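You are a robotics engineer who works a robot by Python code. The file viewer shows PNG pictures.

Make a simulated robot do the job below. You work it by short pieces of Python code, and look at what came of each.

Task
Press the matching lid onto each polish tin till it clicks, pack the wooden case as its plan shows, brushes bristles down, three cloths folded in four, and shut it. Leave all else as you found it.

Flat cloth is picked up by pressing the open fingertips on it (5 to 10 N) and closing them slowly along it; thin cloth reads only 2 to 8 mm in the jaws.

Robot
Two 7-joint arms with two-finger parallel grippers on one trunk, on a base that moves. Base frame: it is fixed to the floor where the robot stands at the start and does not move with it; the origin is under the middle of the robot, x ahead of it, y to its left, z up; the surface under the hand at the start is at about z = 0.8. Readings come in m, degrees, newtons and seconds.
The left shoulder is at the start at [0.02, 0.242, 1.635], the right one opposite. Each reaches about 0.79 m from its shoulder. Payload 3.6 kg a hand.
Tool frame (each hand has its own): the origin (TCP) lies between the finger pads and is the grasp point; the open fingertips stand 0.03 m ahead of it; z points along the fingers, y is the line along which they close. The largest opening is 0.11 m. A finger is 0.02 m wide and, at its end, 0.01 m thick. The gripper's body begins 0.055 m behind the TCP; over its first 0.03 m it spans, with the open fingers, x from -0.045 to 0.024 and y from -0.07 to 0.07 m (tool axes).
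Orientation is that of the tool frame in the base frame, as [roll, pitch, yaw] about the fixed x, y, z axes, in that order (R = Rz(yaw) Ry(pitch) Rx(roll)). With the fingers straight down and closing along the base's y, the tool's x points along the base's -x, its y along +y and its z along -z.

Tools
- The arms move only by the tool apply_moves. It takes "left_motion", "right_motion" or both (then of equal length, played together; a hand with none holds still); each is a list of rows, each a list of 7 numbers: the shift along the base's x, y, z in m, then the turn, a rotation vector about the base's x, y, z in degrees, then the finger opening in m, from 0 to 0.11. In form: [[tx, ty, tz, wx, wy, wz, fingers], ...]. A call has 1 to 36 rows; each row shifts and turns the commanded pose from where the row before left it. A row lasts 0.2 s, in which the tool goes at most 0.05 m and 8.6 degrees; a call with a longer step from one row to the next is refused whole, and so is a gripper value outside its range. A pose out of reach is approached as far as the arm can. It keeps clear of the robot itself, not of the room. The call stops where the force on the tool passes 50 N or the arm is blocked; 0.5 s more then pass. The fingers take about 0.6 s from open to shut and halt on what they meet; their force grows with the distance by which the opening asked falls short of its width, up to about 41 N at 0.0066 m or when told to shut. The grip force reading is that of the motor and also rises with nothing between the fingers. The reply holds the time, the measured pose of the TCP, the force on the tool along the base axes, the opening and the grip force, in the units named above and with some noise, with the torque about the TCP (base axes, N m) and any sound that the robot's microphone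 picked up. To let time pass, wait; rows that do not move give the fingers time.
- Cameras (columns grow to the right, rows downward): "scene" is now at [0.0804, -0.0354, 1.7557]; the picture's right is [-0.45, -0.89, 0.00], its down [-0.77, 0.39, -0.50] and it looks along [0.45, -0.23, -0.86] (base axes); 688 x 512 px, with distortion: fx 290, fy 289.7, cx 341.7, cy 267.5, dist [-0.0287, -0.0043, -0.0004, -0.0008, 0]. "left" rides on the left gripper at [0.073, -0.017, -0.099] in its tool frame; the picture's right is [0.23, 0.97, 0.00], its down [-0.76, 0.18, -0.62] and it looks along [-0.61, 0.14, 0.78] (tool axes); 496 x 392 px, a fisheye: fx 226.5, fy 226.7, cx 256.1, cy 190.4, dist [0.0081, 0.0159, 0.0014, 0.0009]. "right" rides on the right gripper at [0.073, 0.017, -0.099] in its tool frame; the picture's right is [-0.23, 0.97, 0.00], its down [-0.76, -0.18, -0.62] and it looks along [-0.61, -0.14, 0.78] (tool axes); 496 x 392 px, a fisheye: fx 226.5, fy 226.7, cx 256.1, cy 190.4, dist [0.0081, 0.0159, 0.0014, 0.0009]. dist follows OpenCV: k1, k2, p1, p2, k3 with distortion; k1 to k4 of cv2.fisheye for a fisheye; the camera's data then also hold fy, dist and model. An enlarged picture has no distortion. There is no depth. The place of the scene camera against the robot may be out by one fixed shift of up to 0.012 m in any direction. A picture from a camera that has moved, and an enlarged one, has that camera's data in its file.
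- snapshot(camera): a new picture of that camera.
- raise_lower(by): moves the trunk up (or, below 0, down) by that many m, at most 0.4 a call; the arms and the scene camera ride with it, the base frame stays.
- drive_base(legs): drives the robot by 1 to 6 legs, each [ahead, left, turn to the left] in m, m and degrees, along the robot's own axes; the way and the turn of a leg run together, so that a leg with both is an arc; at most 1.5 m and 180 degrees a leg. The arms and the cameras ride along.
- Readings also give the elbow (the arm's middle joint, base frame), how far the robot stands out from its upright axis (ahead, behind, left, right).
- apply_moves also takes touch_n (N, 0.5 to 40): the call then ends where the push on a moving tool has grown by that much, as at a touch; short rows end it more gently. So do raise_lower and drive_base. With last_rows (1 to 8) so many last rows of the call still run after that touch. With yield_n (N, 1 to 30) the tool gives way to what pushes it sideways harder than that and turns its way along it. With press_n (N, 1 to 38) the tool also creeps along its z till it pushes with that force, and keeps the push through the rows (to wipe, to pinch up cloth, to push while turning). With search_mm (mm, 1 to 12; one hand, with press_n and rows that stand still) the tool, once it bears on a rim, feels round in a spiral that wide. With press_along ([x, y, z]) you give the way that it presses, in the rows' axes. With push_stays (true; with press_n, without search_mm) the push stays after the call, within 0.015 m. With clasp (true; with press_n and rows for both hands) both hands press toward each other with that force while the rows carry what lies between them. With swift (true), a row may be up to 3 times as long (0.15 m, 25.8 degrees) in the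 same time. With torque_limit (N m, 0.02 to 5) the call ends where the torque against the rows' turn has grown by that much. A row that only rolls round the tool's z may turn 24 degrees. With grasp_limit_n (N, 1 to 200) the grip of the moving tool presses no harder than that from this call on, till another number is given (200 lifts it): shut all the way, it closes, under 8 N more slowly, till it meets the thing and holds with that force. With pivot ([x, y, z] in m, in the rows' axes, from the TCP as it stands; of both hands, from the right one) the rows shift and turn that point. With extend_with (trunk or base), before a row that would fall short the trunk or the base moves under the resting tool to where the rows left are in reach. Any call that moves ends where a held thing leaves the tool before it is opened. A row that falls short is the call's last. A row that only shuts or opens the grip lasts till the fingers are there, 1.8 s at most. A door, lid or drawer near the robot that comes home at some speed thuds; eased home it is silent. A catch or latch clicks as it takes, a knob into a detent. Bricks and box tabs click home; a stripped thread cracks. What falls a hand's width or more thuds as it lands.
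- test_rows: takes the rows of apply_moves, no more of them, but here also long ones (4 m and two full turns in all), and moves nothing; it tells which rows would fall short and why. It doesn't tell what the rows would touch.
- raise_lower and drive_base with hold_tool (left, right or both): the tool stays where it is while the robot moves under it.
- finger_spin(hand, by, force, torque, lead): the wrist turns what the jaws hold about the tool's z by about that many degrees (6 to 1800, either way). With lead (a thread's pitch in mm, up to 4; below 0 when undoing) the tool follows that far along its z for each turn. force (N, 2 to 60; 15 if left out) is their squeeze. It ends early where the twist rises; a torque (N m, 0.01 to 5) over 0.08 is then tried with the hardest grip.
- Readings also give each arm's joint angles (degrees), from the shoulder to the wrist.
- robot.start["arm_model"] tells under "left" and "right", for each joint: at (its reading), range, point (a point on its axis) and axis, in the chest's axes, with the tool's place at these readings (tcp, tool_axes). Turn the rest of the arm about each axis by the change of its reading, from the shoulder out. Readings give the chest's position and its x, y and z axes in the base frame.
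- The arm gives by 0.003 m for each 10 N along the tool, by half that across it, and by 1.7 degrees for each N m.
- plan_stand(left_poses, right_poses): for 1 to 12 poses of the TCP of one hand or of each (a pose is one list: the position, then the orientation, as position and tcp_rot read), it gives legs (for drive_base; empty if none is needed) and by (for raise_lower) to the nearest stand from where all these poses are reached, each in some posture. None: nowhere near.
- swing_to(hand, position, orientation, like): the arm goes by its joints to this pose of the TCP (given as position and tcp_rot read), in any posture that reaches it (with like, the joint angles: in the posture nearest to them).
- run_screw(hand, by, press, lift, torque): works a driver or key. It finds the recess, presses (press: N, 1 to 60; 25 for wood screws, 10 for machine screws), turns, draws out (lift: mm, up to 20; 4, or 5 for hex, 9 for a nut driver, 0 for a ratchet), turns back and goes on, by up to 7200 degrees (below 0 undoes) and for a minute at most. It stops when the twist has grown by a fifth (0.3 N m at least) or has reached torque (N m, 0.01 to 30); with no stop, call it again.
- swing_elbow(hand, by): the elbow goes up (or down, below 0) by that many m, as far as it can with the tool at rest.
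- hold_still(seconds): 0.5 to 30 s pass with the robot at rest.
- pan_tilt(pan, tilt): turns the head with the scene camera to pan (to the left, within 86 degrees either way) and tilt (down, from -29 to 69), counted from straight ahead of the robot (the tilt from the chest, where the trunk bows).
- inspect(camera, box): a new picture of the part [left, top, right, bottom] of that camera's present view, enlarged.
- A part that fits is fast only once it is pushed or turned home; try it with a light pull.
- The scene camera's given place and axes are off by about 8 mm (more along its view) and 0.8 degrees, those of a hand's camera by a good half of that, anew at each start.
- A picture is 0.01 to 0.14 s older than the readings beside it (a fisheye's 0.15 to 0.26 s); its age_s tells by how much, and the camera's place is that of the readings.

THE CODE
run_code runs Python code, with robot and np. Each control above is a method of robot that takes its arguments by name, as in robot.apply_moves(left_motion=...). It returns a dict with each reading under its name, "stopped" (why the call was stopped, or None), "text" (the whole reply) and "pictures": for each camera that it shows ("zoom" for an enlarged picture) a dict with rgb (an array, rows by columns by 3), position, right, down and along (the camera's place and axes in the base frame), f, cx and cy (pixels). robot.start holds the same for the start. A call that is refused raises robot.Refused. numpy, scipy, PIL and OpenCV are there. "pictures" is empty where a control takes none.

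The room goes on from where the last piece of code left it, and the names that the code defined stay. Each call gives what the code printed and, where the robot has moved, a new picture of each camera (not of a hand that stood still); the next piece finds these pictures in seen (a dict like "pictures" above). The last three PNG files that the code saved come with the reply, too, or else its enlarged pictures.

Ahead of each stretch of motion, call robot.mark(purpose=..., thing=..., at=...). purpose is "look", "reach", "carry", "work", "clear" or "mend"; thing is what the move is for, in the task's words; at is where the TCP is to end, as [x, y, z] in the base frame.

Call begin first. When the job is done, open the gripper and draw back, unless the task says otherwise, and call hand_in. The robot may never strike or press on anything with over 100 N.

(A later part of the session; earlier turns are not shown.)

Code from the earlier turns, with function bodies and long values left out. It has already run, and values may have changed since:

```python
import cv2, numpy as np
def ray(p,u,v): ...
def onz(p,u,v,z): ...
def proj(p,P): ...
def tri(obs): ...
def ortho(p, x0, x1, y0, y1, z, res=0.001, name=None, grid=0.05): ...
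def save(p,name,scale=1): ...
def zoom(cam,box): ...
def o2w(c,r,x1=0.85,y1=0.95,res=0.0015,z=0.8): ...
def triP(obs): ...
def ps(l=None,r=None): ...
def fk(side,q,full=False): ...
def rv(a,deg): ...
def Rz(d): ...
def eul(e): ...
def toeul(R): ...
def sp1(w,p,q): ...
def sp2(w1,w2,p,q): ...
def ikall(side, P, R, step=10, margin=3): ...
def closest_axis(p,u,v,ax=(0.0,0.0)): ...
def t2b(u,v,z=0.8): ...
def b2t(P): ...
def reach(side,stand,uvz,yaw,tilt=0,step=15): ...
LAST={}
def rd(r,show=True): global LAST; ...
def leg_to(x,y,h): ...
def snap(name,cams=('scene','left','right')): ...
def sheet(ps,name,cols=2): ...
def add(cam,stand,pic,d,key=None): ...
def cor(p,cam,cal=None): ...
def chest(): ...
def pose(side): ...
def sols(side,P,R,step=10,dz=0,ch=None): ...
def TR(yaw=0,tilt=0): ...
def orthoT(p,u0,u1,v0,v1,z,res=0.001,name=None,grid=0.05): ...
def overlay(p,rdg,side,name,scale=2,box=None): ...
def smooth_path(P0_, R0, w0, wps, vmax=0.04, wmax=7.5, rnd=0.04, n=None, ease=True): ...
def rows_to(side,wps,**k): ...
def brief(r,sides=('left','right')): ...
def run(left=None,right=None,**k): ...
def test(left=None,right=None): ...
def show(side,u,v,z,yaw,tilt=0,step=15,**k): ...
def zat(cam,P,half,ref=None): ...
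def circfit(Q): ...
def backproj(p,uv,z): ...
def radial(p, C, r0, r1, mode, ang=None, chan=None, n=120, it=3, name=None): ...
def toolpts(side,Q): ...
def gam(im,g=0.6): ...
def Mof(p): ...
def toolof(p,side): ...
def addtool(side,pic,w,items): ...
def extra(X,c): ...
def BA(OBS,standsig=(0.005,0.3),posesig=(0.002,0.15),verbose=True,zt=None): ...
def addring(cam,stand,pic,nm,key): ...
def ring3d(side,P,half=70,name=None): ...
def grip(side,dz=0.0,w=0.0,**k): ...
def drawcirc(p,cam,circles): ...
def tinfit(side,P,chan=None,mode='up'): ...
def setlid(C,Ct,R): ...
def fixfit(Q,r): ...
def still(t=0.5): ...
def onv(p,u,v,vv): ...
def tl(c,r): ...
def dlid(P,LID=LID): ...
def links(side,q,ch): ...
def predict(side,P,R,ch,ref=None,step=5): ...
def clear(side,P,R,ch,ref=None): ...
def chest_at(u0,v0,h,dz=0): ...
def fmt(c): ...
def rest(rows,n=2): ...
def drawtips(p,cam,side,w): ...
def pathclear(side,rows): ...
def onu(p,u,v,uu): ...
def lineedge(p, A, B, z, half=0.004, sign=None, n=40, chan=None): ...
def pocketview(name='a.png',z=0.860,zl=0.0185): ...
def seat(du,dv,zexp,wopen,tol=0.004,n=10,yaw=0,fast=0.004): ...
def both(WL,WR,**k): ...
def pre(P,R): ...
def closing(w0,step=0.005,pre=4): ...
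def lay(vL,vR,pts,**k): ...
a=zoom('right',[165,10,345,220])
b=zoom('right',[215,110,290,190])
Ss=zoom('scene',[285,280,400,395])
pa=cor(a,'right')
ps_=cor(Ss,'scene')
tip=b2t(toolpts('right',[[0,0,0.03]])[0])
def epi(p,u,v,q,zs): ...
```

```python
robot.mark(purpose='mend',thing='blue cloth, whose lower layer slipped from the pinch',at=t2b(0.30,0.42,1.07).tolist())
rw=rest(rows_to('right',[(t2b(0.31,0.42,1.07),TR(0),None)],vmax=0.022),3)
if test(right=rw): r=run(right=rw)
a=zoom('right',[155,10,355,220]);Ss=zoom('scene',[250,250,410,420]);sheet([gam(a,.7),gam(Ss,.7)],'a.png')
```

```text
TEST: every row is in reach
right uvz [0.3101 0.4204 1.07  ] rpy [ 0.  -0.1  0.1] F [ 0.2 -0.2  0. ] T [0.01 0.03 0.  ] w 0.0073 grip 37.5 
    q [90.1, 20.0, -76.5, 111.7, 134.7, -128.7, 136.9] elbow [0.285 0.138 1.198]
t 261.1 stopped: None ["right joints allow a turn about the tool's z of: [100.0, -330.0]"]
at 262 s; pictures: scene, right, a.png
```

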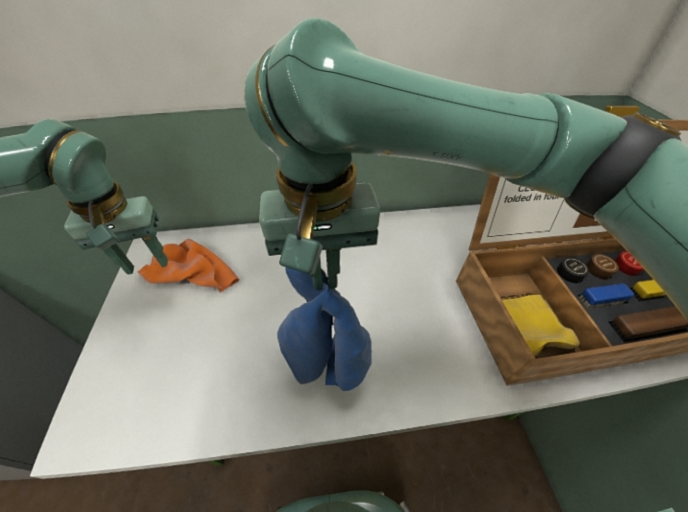

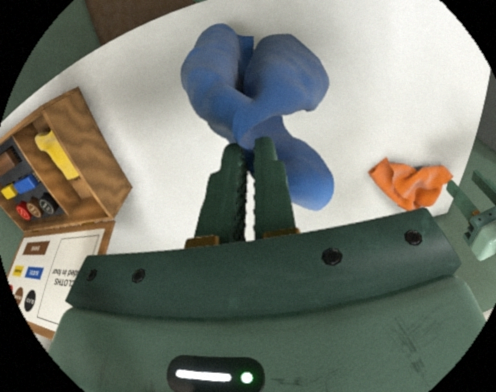

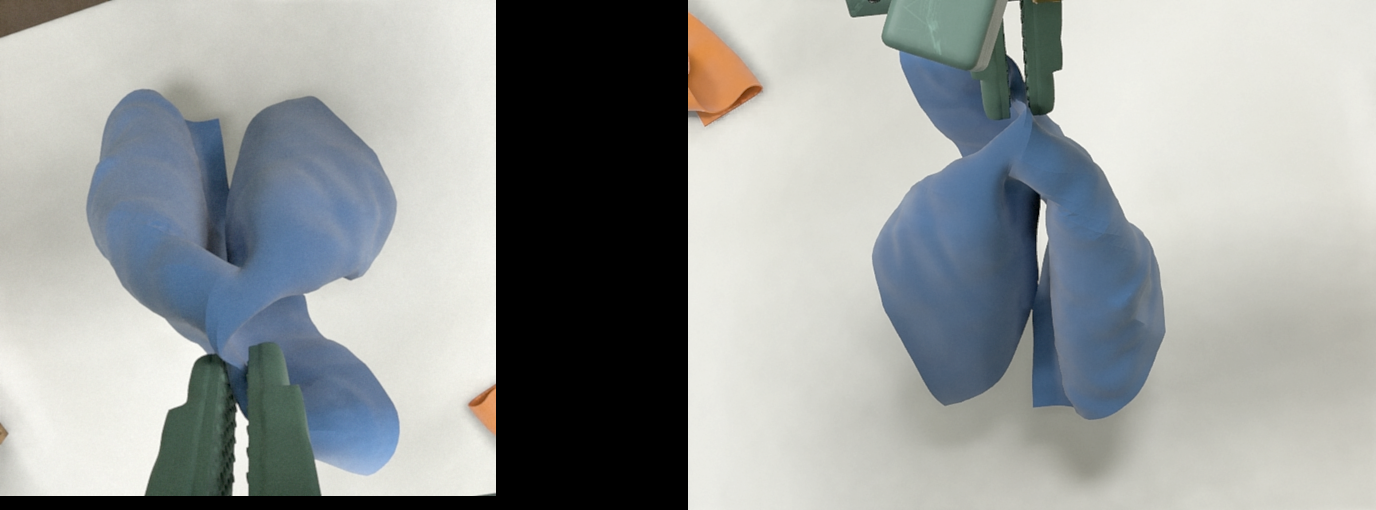

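```python
pa=cor(a,'right');ps_=cor(Ss,'scene');tip=b2t(toolpts('right',[[0,0,0.03]])[0]);print(tip)
for nm,o in[('right corner',[(ps_,345,407),(pa,218,119)]),('left tip',[(ps_,257,404),(pa,311,96)]),('right lobe',[(ps_,405,418),(pa,142,89)]),('left side',[(ps_,185,258),(pa,396,205)])]:
    X,e=tri(o);print(nm,b2t(X),e,np.linalg.norm(b2t(X)-tip))
b=zoom('scene',[270,255,385,400]);save(gam(b,.6),'a.png',1.8)
```

```text
[0.3101 0.4204 1.04  ]
right corner [0.239  0.4242 0.8536] [0.0052 0.0052] 0.1995719306140249
left tip [0.2417 0.4745 0.8655] [0.0011 0.0011] 0.19504307957211173
right lobe [0.2185 0.3939 0.8916] [0.0071 0.0071] 0.176358137275804
left side [0.2911 0.5002 0.9413] [0.0012 0.0012] 0.12838040831350142
at 264 s; pictures: a.png
```

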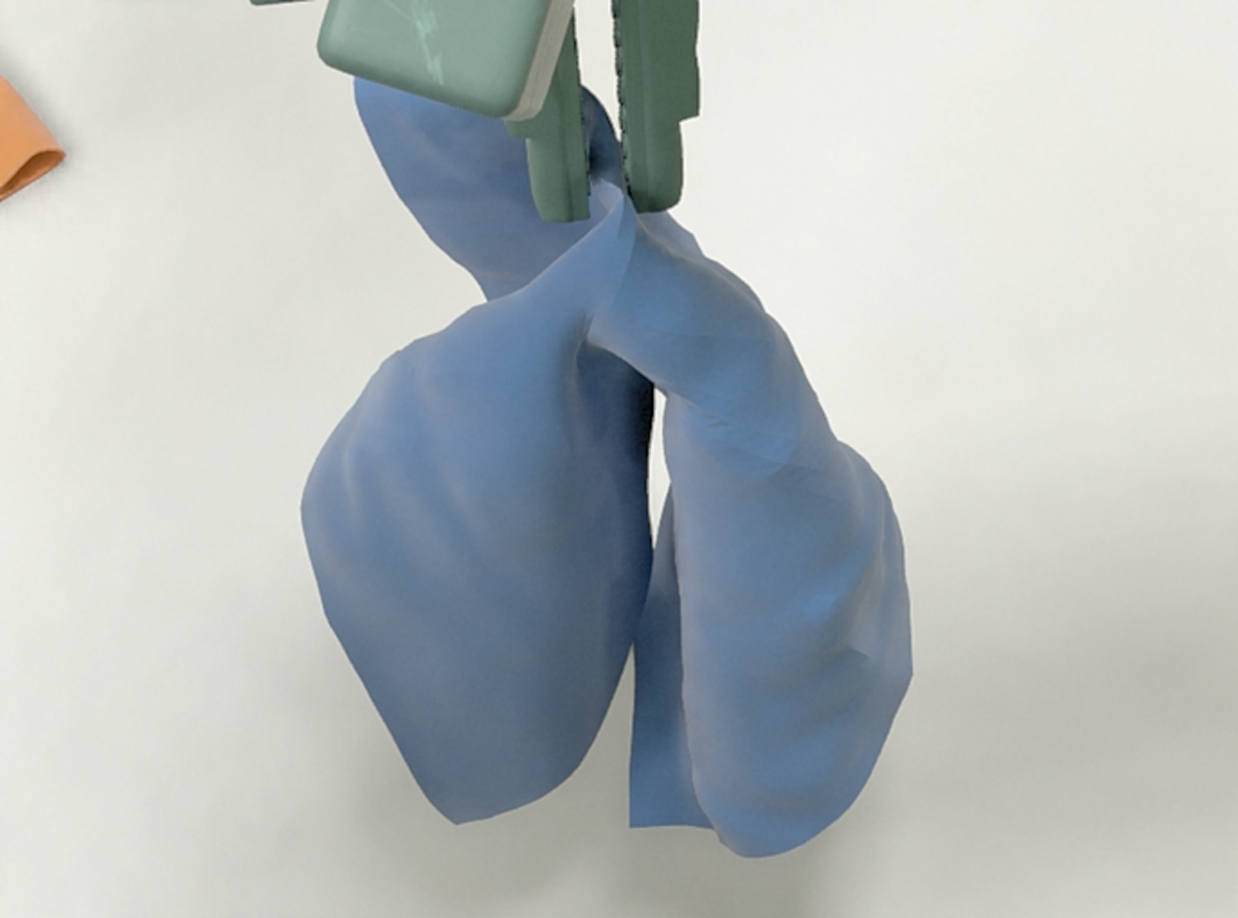

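```python
robot.mark(purpose='mend',thing='lay the blue cloth out to reach its corners',at=t2b(0.52,0.40,0.87).tolist())
W=[(t2b(0.315,0.42,1.018),None,None),(t2b(0.42,0.41,0.945),TR(0,10),None),(t2b(0.52,0.40,0.872),TR(0,22),None)]
rw=rest(rows_to('right',W,vmax=0.02,rnd=0.03),2);pathclear('right',rw)
if test(right=rw): r=run(right=rw)
Ss=zoom('scene',[240,240,420,410]);save(gam(Ss,.65),'a.png',1.5)
```

```text
min clear lid/back/right [0.175 0.194 0.432] rows [16 16  3] unreach 0
TEST: every row is in reach
right uvz [0.5209 0.3996 0.8721] rpy [ 0.  21.7 -0.1] F [-0.3 -0.4 -0.4] T [ 0.02 -0.04  0.02] w 0.0073 grip 36.9 
    q [62.9, 10.0, -66.8, 67.8, 63.9, -92.4, 80.1] elbow [0.25  0.19  1.062]
t 267.6 stopped: None ["right joints allow a turn about the tool's z of: [120.0, -260.0]"]
at 268 s; pictures: scene, right, a.png
```

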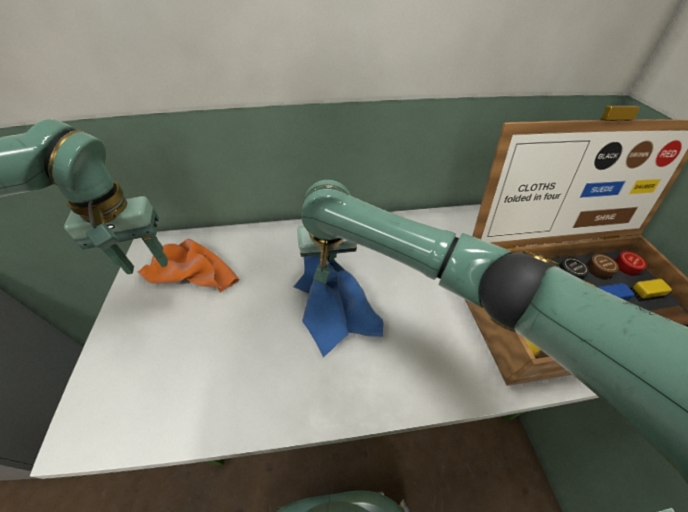

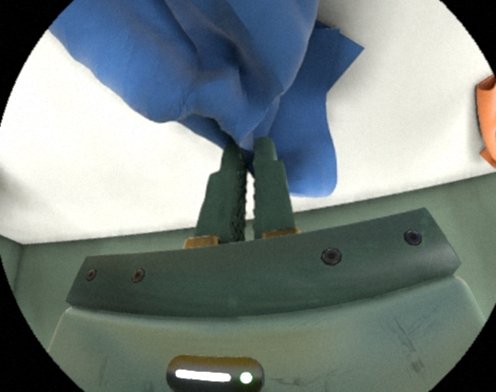

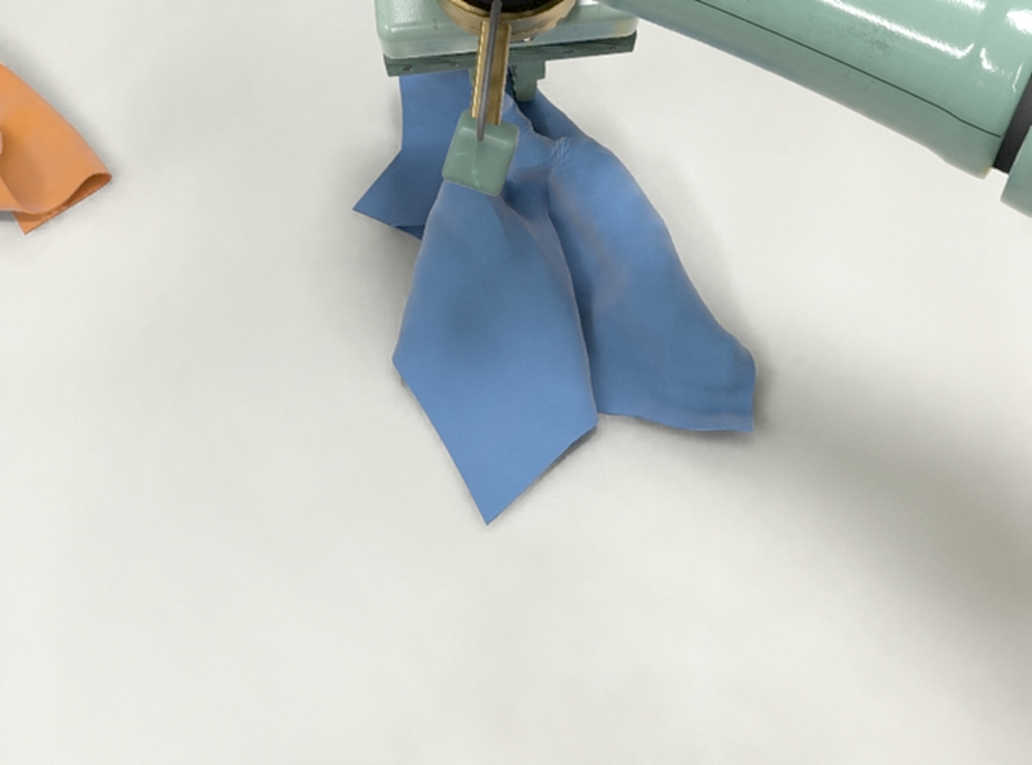

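```python
a=zoom('scene',[345,295,405,345]);b=zoom('scene',[285,255,345,305]);c=zoom('right',[290,0,390,100]);d=zoom('right',[40,0,200,130])
sheet([gam(a,.6),gam(b,.6),gam(c,.6),gam(d,.6)],'a.png')
save(gam(orthoT(cor(Ss,'scene'),0.26,0.60,0.26,0.54,0.804,0.0004,None,0.02),.65),'b.png')
```

```text
at 268 s; pictures: a.png, b.png
```

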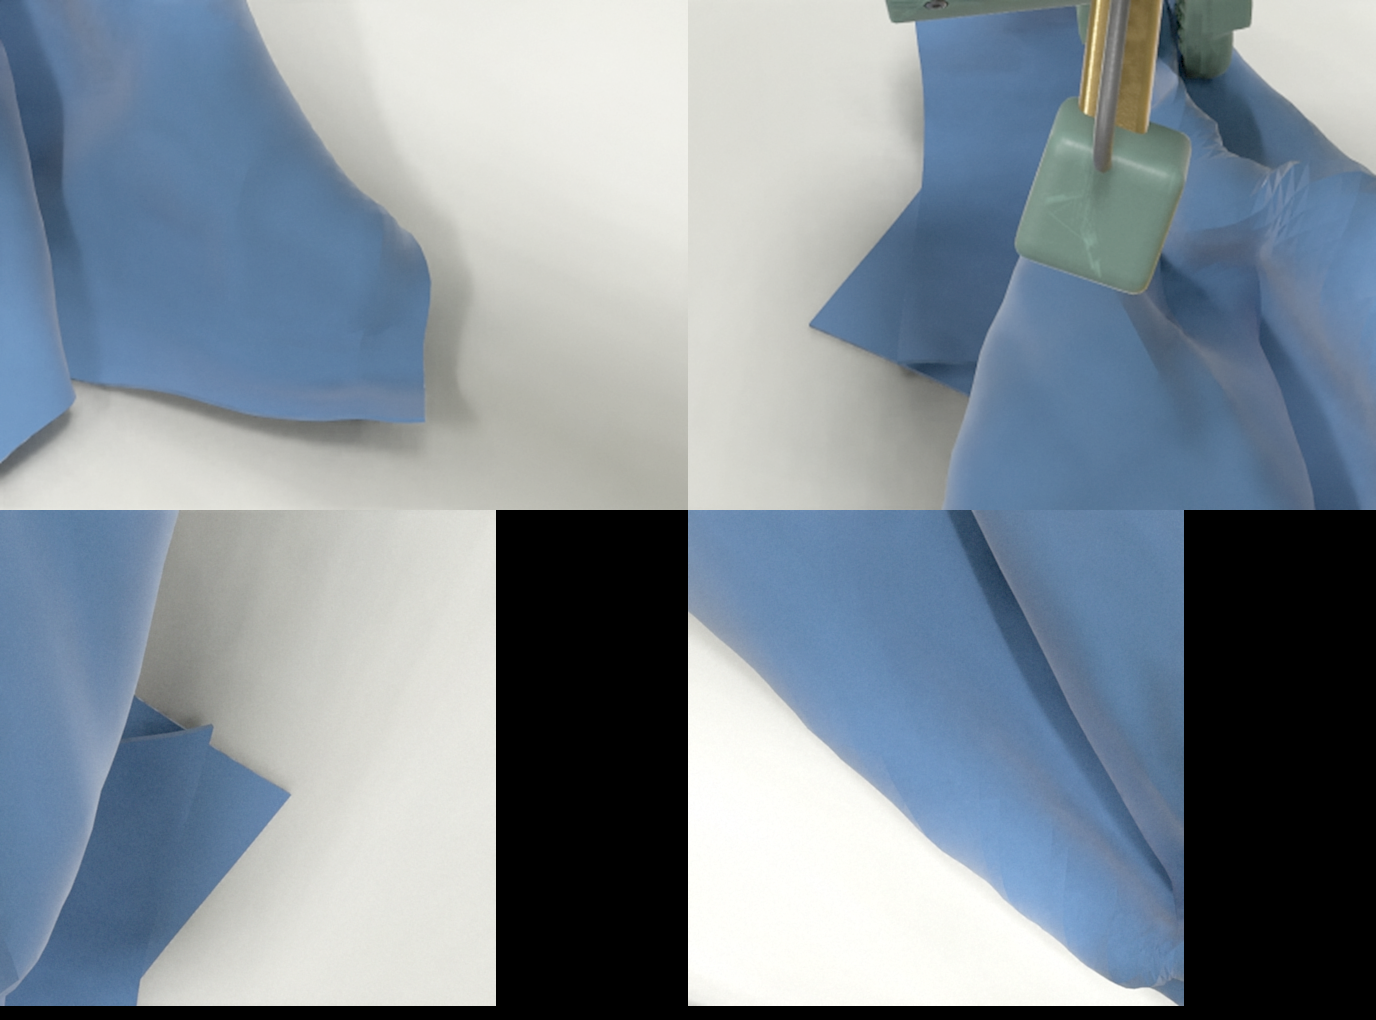

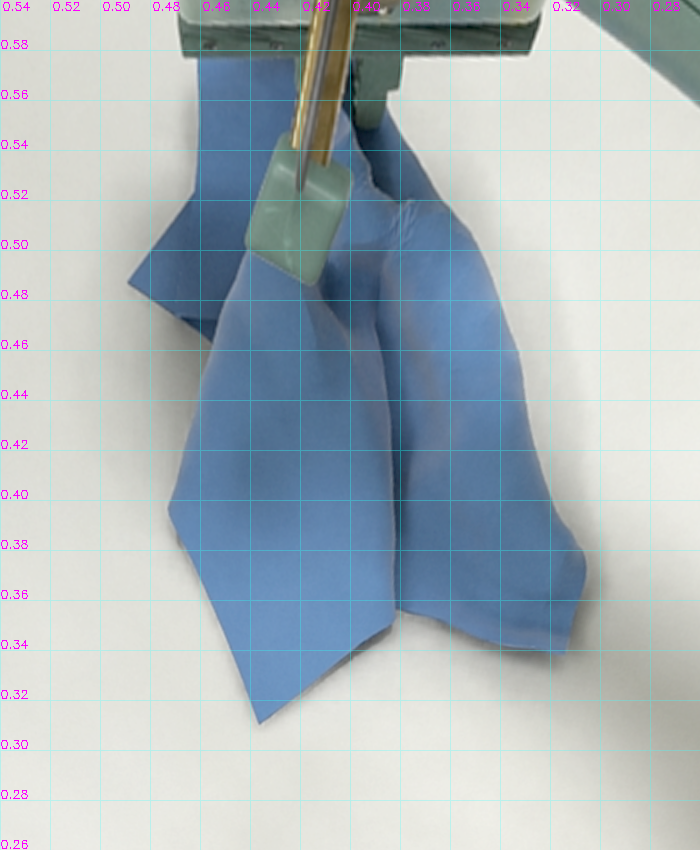

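```python
robot.mark(purpose='mend',thing='take the blue cloth by its two near corners',at=t2b(0.347,0.433,0.832).tolist())
r=run(right=[[0,0,-0.005,0,0,0,0.02],[0,0,0,0,0,0,0.036],[0,0,0.012,0,0,0,0.036]])
WR=[(t2b(0.50,0.39,0.94),TR(10,15),0.036),(t2b(0.39,0.26,0.94),TR(70,0),None),(t2b(0.37,0.245,0.925),TR(75,0),None)]
WL=[(t2b(0.40,0.62,0.95),TR(75),0.04),(t2b(0.347,0.44,0.90),TR(126),0.038)]
rl,rr=both(WL,WR,vmax=0.035);pathclear('right',rr)
if test(left=rl,right=rr): r=run(left=rest(rl),right=rest(rr))
pl=cor(robot.snapshot(camera='left')['pictures']['left'],'left');pr=cor(robot.snapshot(camera='right')['pictures']['right'],'right')
sheet([gam(orthoT(pl,0.27,0.50,0.27,0.53,0.802,0.0004,None,0.02),.7),gam(orthoT(pr,0.27,0.50,0.27,0.53,0.805,0.0004,None,0.02),.7)],'a.png')
```

```text
right uvz [0.5195 0.3993 0.8796] rpy [ 0.  22.2 -0.1] F [-0.2 -0.5 -0.5] T [ 0.07 -0.03  0.03] w 0.0363 grip 0.0 
    q [63.0, 10.5, -66.5, 69.6, 64.2, -93.8, 81.2] elbow [0.249 0.188 1.063]
t 268.8 stopped: None ["right joints allow a turn about the tool's z of: [120.0, -260.0]"]
min clear lid/back/right [0.11  0.194 0.318] rows [16  0 16] unreach 0
TEST: every row is in reach
left uvz [0.3466 0.4399 0.9005] rpy [  0.1   0.  125.9] F [ 0.1  0.2 -0.1] T [-0.03  0.    0.01] w 0.0399 grip 0.1 
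    q [80.8, 8.2, -95.6, 89.4, -136.0, 98.9, -1.5] elbow [0.282 0.718 1.138]
right uvz [0.3701 0.2452 0.925 ] rpy [ 0.  -0.5 75.1] F [ 0.1 -0.1  0.3] T [0.02 0.04 0.01] w 0.0363 grip 0.1 
    q [58.4, 42.8, -60.8, 107.3, 106.9, -123.0, 23.1] elbow [0.186 0.025 1.084]
t 272.7 stopped: None ["left joints allow a turn about the tool's z of: [180.0, -190.0]", "right joints allow a turn about the tool's z of: [150.0, -210.0]"]
at 273 s; pictures: scene, right, left, a.png
```

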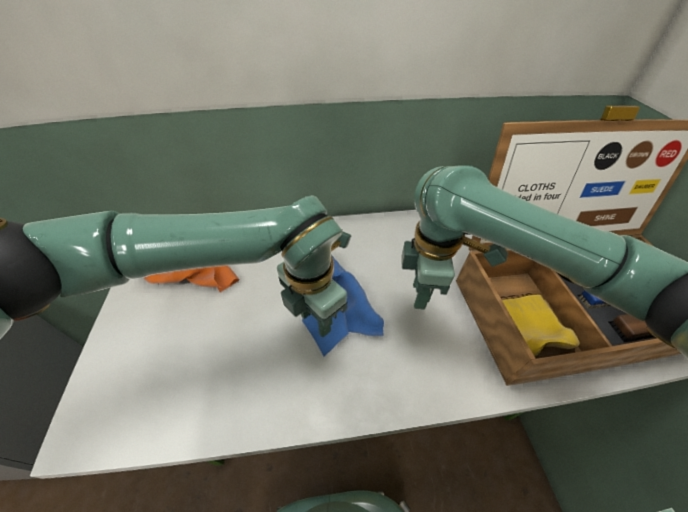

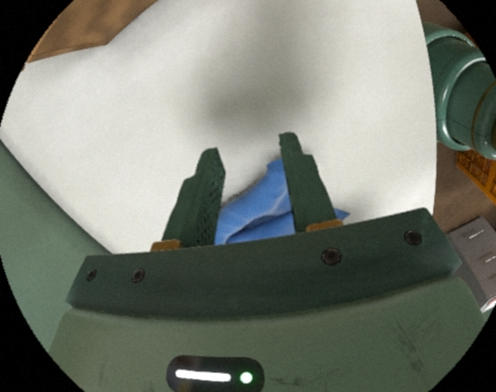

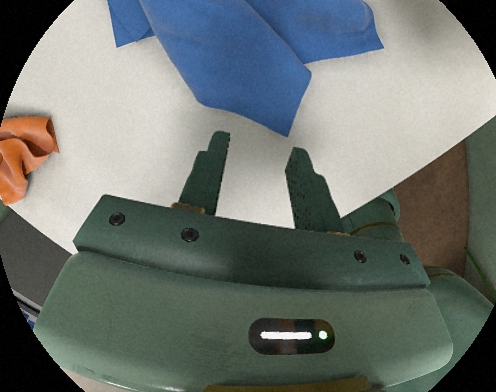

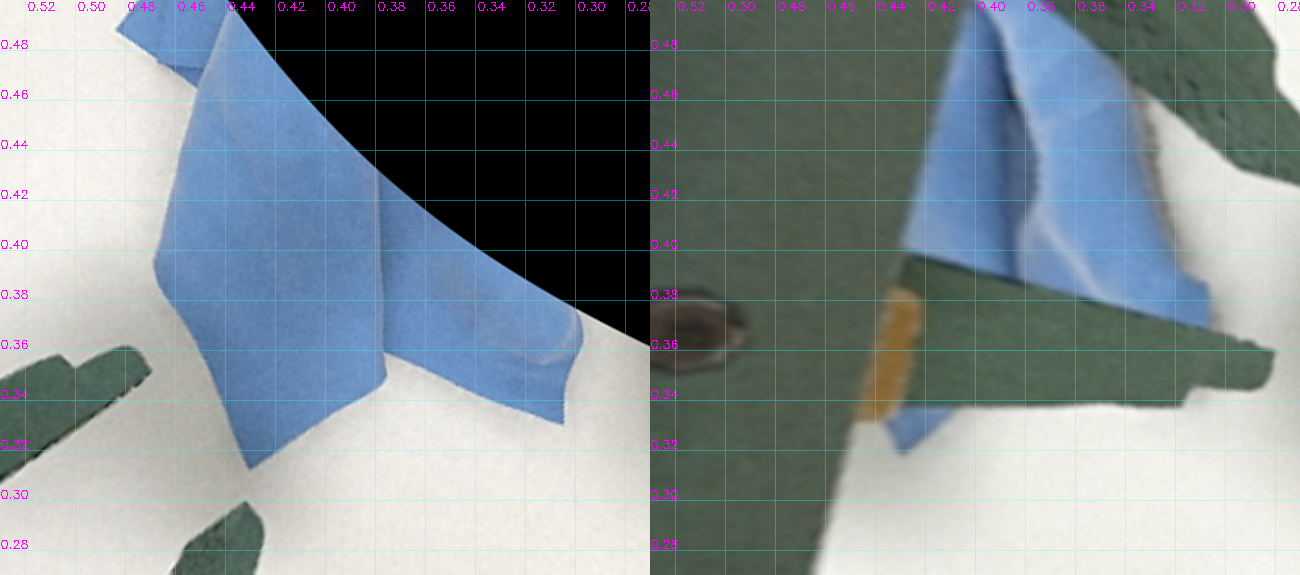

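```python
r=run(left=rows_to('left',[(t2b(0.345,0.4255,0.86),TR(124),0.034),(t2b(0.345,0.4255,0.839),None,None)],vmax=0.025))
r=run(left=closing(0.034,pre=3),press_n=7)
a=zoom('left',[190,50,340,200]);save(gam(a,.7),'a.png')
```

```text
left uvz [0.3451 0.4261 0.8387] rpy [  0.   -0.1 124.2] F [0.3 0.2 0.4] T [-0.04  0.03  0.01] w 0.035 grip 0.0 
    q [74.3, 4.3, -98.4, 80.7, -138.2, 92.0, -2.9] elbow [0.27  0.696 1.103]
t 273.9 stopped: None ["left joints allow a turn about the tool's z of: [180.0, -190.0]"]
left uvz [0.3457 0.4257 0.831 ] rpy [  0.1  -0.3 124. ] F [1.  0.8 6.1] T [-0.   -0.03  0.  ] w 0.0023 grip 41.1 
    q [73.5, 3.9, -98.7, 79.6, -138.5, 91.0, -3.0] elbow [0.269 0.695 1.099]
t 277.1 stopped: None ["left joints allow a turn about the tool's z of: [180.0, -190.0]"]
at 277 s; pictures: scene, left, a.png
```

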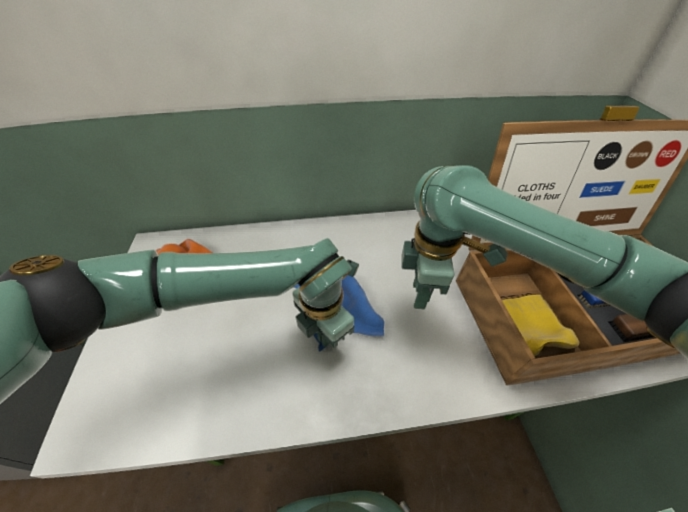

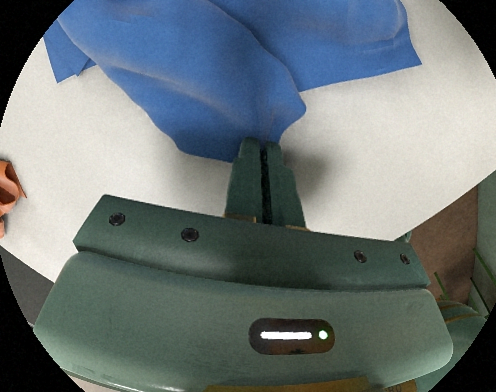

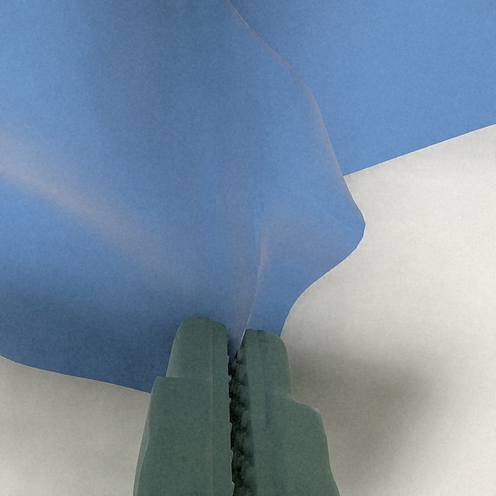

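```python
WL=[(t2b(0.346,0.435,0.852),None,None),(t2b(0.355,0.535,0.856),TR(95),None)]
WR=[(t2b(0.368,0.27,0.915),TR(72),0.036),(t2b(0.364,0.32,0.895),TR(70),None)]
rl,rr=both(WL,WR,vmax=0.016,rnd=0.015)
if test(left=rl,right=rr): r=run(left=rest(rl),right=rest(rr))
pl=cor(robot.snapshot(camera='left')['pictures']['left'],'left');pr=cor(robot.snapshot(camera='right')['pictures']['right'],'right')
sheet([gam(orthoT(pl,0.27,0.50,0.27,0.56,0.802,0.0004,None,0.02),.7),gam(orthoT(pr,0.27,0.50,0.27,0.56,0.805,0.0004,None,0.02),.7)],'a.png')
```

```text
TEST: every row is in reach
left uvz [0.3545 0.5352 0.8532] rpy [-0.2  0.3 94.9] F [0.2 0.4 0.1] T [-0.05  0.01  0.05] w 0.0023 grip 41.0 
    q [81.4, 22.2, -104.2, 95.6, -131.6, 86.1, -32.4] elbow [0.269 0.794 1.14 ]
right uvz [0.3647 0.3202 0.8951] rpy [-0.2  0.1 70.1] F [ 0.  -0.2  0.2] T [0.04 0.03 0.  ] w 0.0363 grip 0.0 
    q [58.2, 32.0, -66.4, 103.3, 100.6, -120.7, 33.7] elbow [0.209 0.076 1.062]
t 279.6 stopped: None ["left joints allow a turn about the tool's z of: [150.0, -220.0]", "right joints allow a turn about the tool's z of: [140.0, -210.0]"]
at 280 s; pictures: scene, right, left, a.png
```

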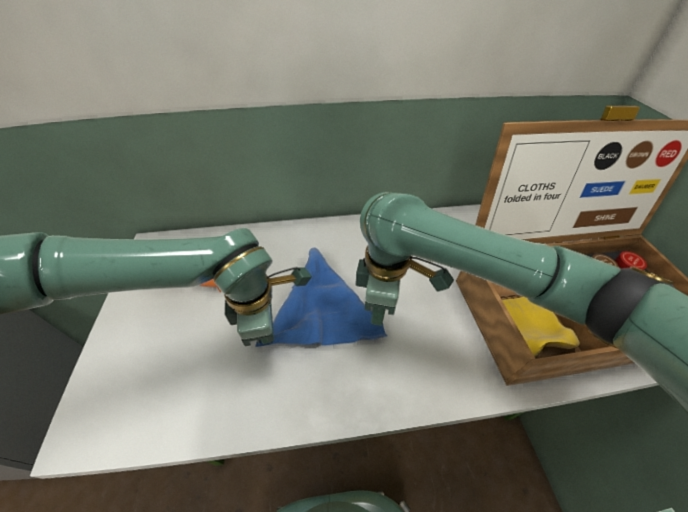

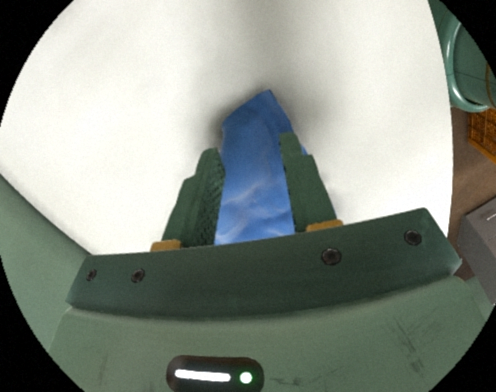

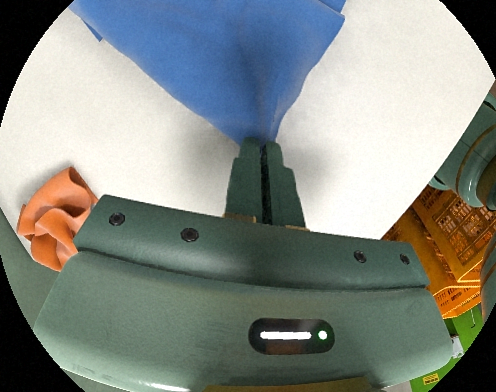

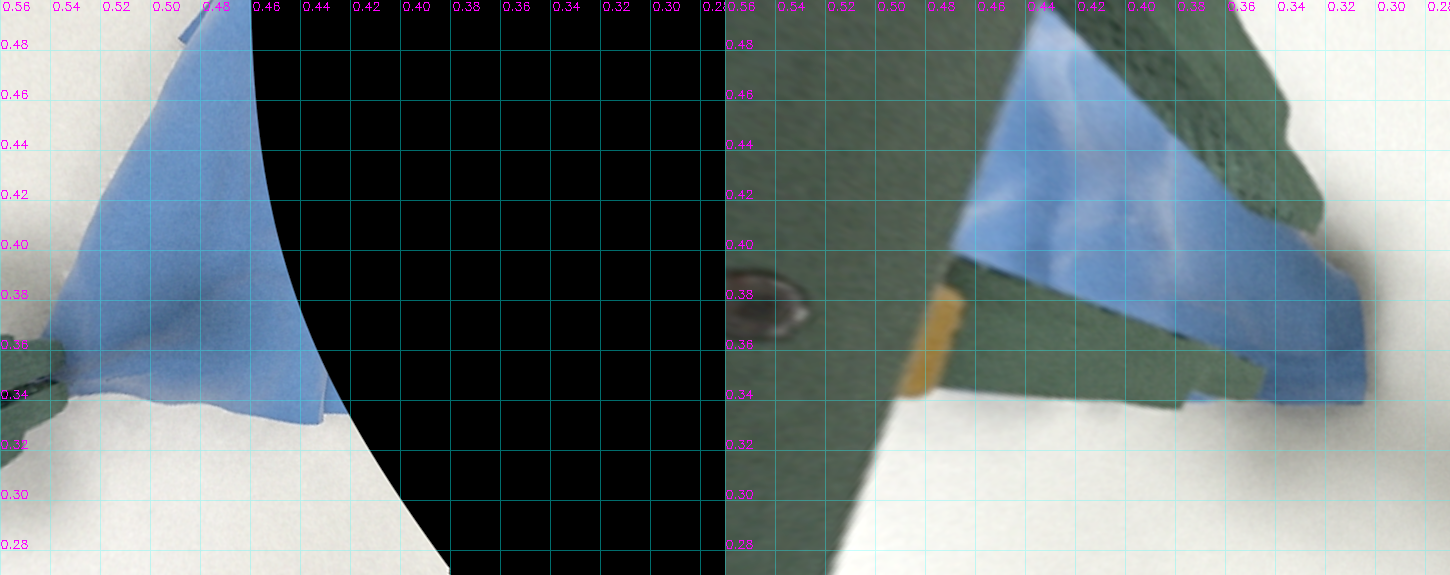

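```python
import inspect as _insp
print(closing(0.034,pre=3))
for s in ['left','right']:
    P,R=pose(s)[:2]
    print(s,b2t(P))
ps={c:robot.snapshot(camera=c)['pictures'][c] for c in ['scene','left','right']}
from PIL import Image
for c in ps: Image.fromarray(ps[c]['rgb']).resize((ps[c]['rgb'].shape[1]*2,ps[c]['rgb'].shape[0]*2),Image.LANCZOS).save(f'/tmp/now_{c}.png')
```

```text
[[0, 0, 0, 0, 0, 0, 0.034], [0, 0, 0, 0, 0, 0, 0.034], [0, 0, 0, 0, 0, 0, 0.034], [0, 0, 0, 0, 0, 0, 0.029], [0, 0, 0, 0, 0, 0, 0.024], [0, 0, 0, 0, 0, 0, 0.019], [0, 0, 0, 0, 0, 0, 0.013999999999999999], [0, 0, 0, 0, 0, 0, 0.0], [0, 0, 0, 0, 0, 0, 0.0]]
left [0.3545 0.5352 0.8532]
right [0.3647 0.3202 0.8951]
at 280 s; pictures: now_scene.png, now_left.png, now_right.png
```

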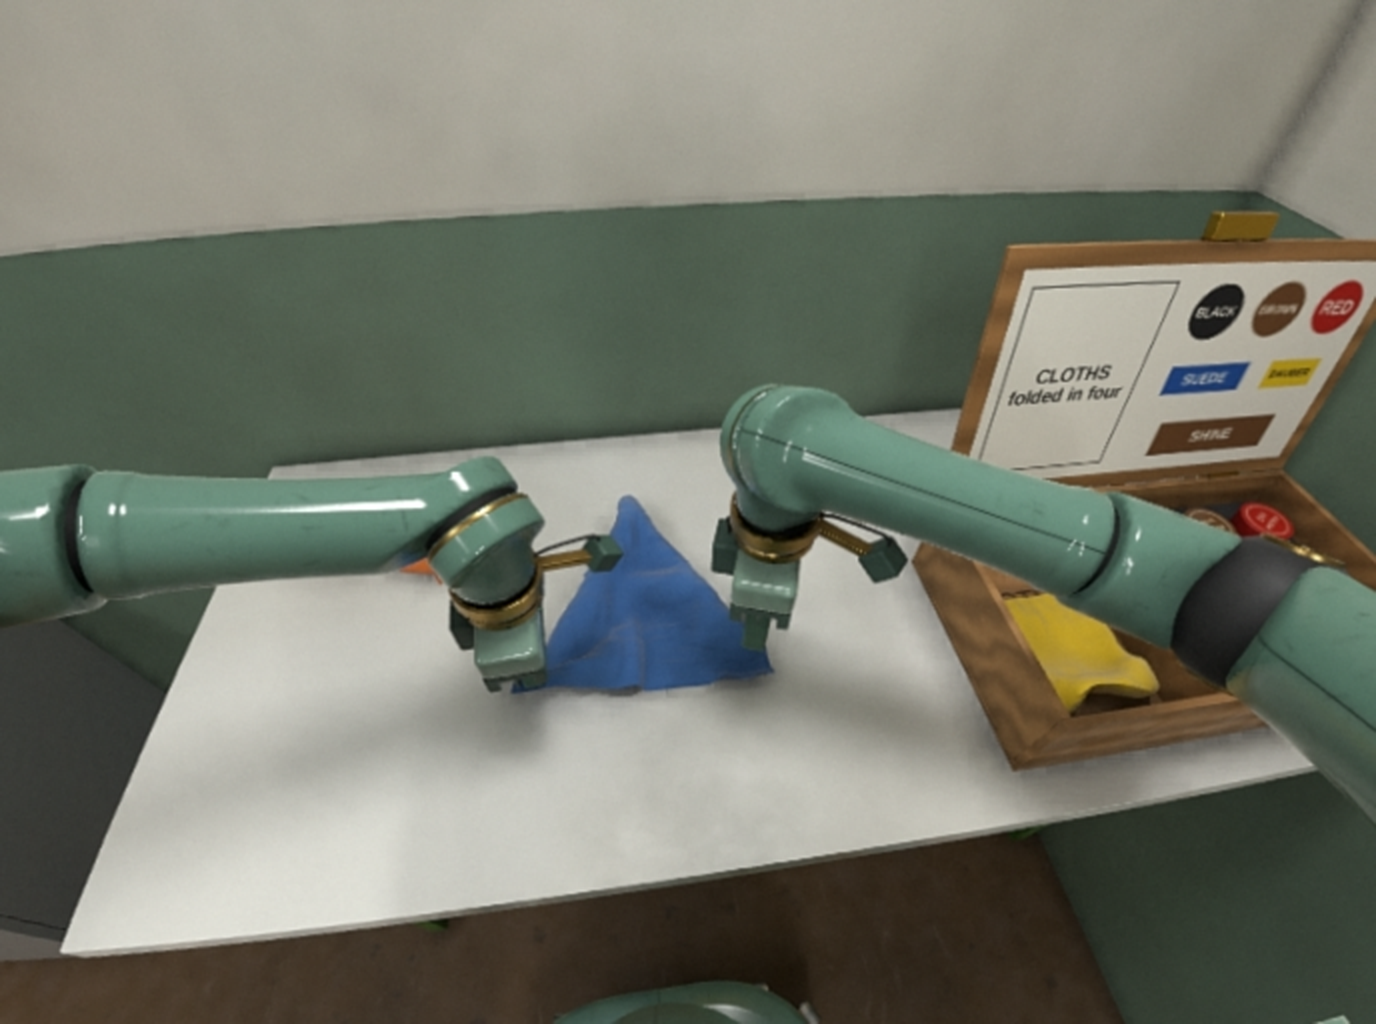

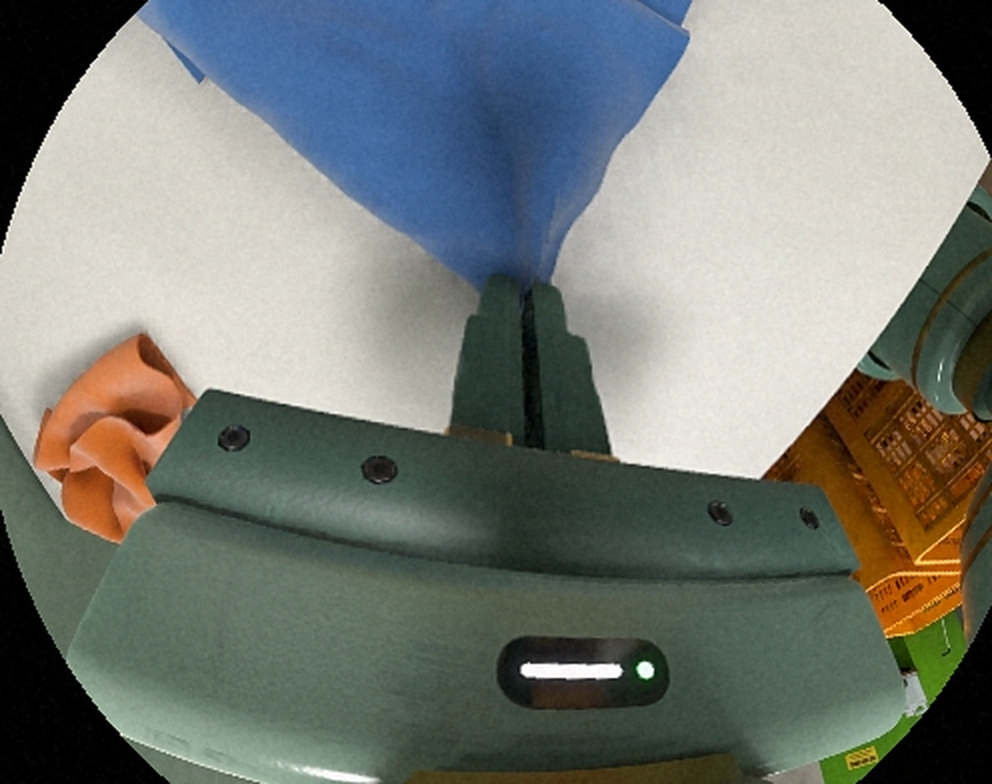

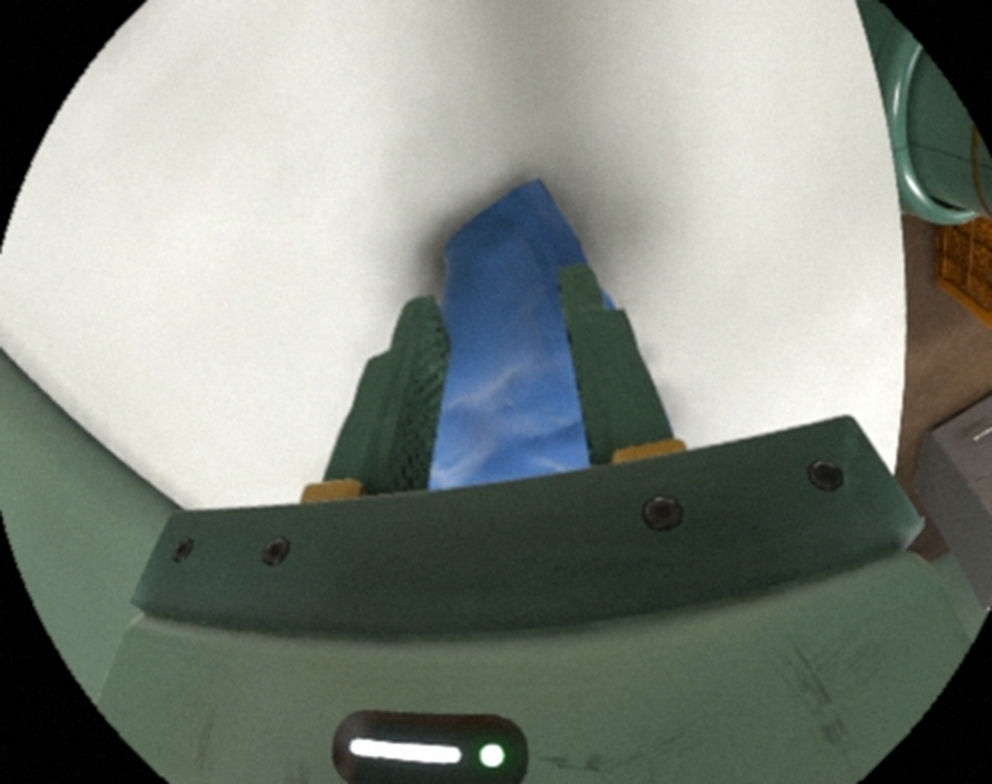

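```python
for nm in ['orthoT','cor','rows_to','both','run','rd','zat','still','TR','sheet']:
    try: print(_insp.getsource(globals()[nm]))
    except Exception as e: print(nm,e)
orthoT(cor(ps['right'],'right'),0.28,0.48,0.24,0.44,0.806,res=0.0003,name='/tmp/o_r.png',grid=0.02)
z=zat('scene',t2b(0.43,0.42,0.81),0.2)
```

```text
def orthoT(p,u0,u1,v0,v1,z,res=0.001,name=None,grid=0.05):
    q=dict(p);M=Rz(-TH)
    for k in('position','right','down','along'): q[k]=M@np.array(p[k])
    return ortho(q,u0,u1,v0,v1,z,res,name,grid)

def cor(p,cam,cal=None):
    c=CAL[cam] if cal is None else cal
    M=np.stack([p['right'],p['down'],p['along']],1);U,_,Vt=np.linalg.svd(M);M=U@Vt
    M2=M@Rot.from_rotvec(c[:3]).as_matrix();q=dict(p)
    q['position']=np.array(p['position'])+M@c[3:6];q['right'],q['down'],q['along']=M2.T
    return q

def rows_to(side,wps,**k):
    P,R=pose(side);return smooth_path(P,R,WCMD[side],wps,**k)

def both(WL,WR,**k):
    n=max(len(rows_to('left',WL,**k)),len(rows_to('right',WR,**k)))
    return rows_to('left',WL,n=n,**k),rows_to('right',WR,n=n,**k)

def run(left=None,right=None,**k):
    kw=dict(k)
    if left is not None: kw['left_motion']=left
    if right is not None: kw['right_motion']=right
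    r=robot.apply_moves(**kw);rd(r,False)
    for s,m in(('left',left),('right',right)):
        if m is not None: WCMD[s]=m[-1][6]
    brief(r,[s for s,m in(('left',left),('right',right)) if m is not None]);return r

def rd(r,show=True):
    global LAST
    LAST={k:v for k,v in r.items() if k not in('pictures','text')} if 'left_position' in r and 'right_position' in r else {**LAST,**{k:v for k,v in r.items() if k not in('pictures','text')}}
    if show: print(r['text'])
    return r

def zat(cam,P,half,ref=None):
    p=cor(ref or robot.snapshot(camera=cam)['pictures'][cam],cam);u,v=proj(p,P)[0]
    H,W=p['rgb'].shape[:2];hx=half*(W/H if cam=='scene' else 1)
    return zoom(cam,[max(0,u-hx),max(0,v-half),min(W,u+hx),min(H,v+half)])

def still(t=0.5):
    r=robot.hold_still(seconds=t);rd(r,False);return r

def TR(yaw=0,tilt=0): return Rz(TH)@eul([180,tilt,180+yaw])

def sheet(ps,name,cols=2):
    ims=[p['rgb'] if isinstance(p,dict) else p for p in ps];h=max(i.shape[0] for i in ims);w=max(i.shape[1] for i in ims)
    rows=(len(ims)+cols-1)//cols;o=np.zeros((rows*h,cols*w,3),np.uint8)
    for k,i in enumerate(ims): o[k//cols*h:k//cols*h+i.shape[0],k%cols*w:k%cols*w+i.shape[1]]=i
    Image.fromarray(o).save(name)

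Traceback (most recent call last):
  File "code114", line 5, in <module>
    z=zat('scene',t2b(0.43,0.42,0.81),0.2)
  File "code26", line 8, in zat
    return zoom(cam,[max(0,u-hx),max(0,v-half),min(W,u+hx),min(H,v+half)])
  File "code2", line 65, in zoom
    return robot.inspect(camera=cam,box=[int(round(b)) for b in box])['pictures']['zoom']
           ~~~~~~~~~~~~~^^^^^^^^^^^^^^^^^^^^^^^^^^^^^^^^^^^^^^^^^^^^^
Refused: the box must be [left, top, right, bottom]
at 280 s; pictures: o_r.png
```

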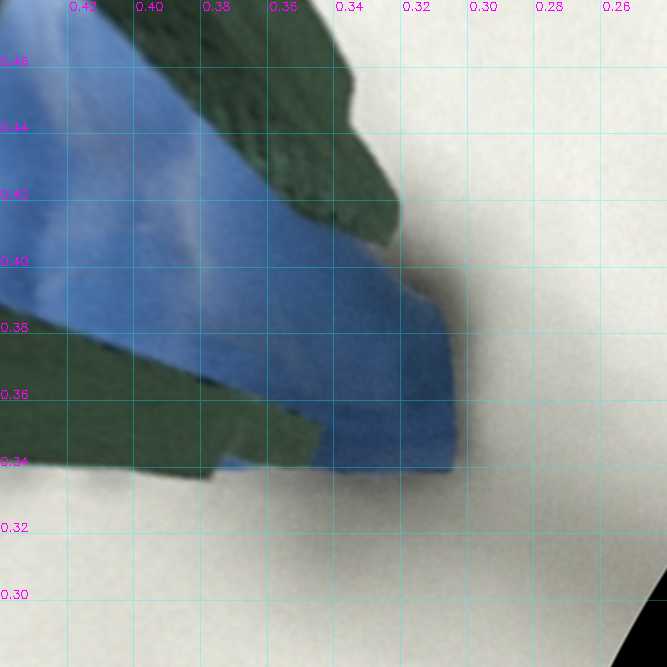

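```python
P=t2b(0.363,0.325,0.843)
robot.mark(purpose='mend',thing='blue cloth (second corner)',at=list(map(float,P)))
rr=rows_to('right',[(t2b(0.363,0.325,0.865),TR(86),0.034),(P,TR(88),0.034)],vmax=0.015)
print(len(rr),test(right=rr),pathclear('right',rr))
r=run(right=rr)
r=run(right=closing(0.034,pre=3),press_n=7)
print(b2t(pose('right')[0]))
```

```text
TEST: every row is in reach
min clear lid/back/right [0.155 0.297 0.371] rows [4 0 0] unreach 0
5 True [[0.172 0.297 0.371]
 [0.167 0.302 0.374]
 [0.159 0.306 0.377]
 [0.156 0.307 0.38 ]
 [0.155 0.307 0.381]]
right uvz [0.3632 0.325  0.8428] rpy [-0.1  0.1 87.8] F [ 0.2 -0.4  1.1] T [0.05 0.01 0.  ] w 0.0333 grip 0.0 
    q [50.8, 28.9, -64.5, 97.8, 89.9, -115.5, 9.1] elbow [0.192 0.091 1.03 ]
t 281.2 stopped: None ["right joints allow a turn about the tool's z of: [160.0, -180.0]"]
right uvz [0.3627 0.3254 0.8333] rpy [ 0.   0.2 88.2] F [1.2 0.  6.3] T [0.04 0.03 0.01] w 0.0 grip 31.2 
    q [49.9, 28.6, -64.5, 96.6, 88.1, -113.9, 7.0] elbow [0.189 0.093 1.026]
t 283.6 stopped: None ["right joints allow a turn about the tool's z of: [160.0, -180.0]"]
[0.3627 0.3254 0.8333]
at 284 s; pictures: scene, right
```

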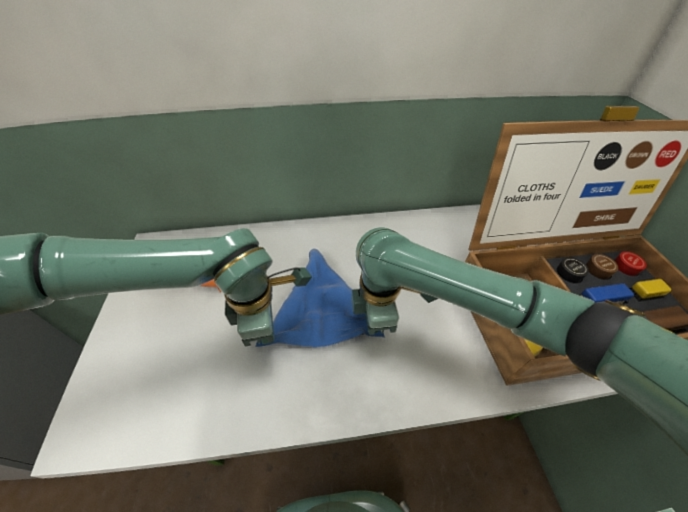

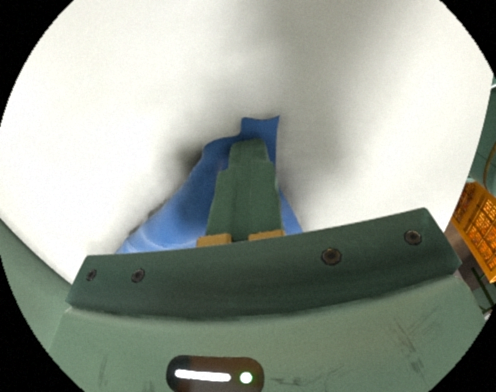

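```python
r=still(0.5)
print({k:v for k,v in LAST.items() if 'open' in k or 'grip' in k})
z1=zoom('right',[180,90,330,210])
z2=zoom('scene',[330,280,420,360])
z3=zoom('left',[150,0,400,190])
sheet([gam(z1['rgb']),gam(z2['rgb']),gam(z3['rgb'])],'/tmp/s.png',cols=2)
```

```text
{}
at 284 s; pictures: scene, s.png
```

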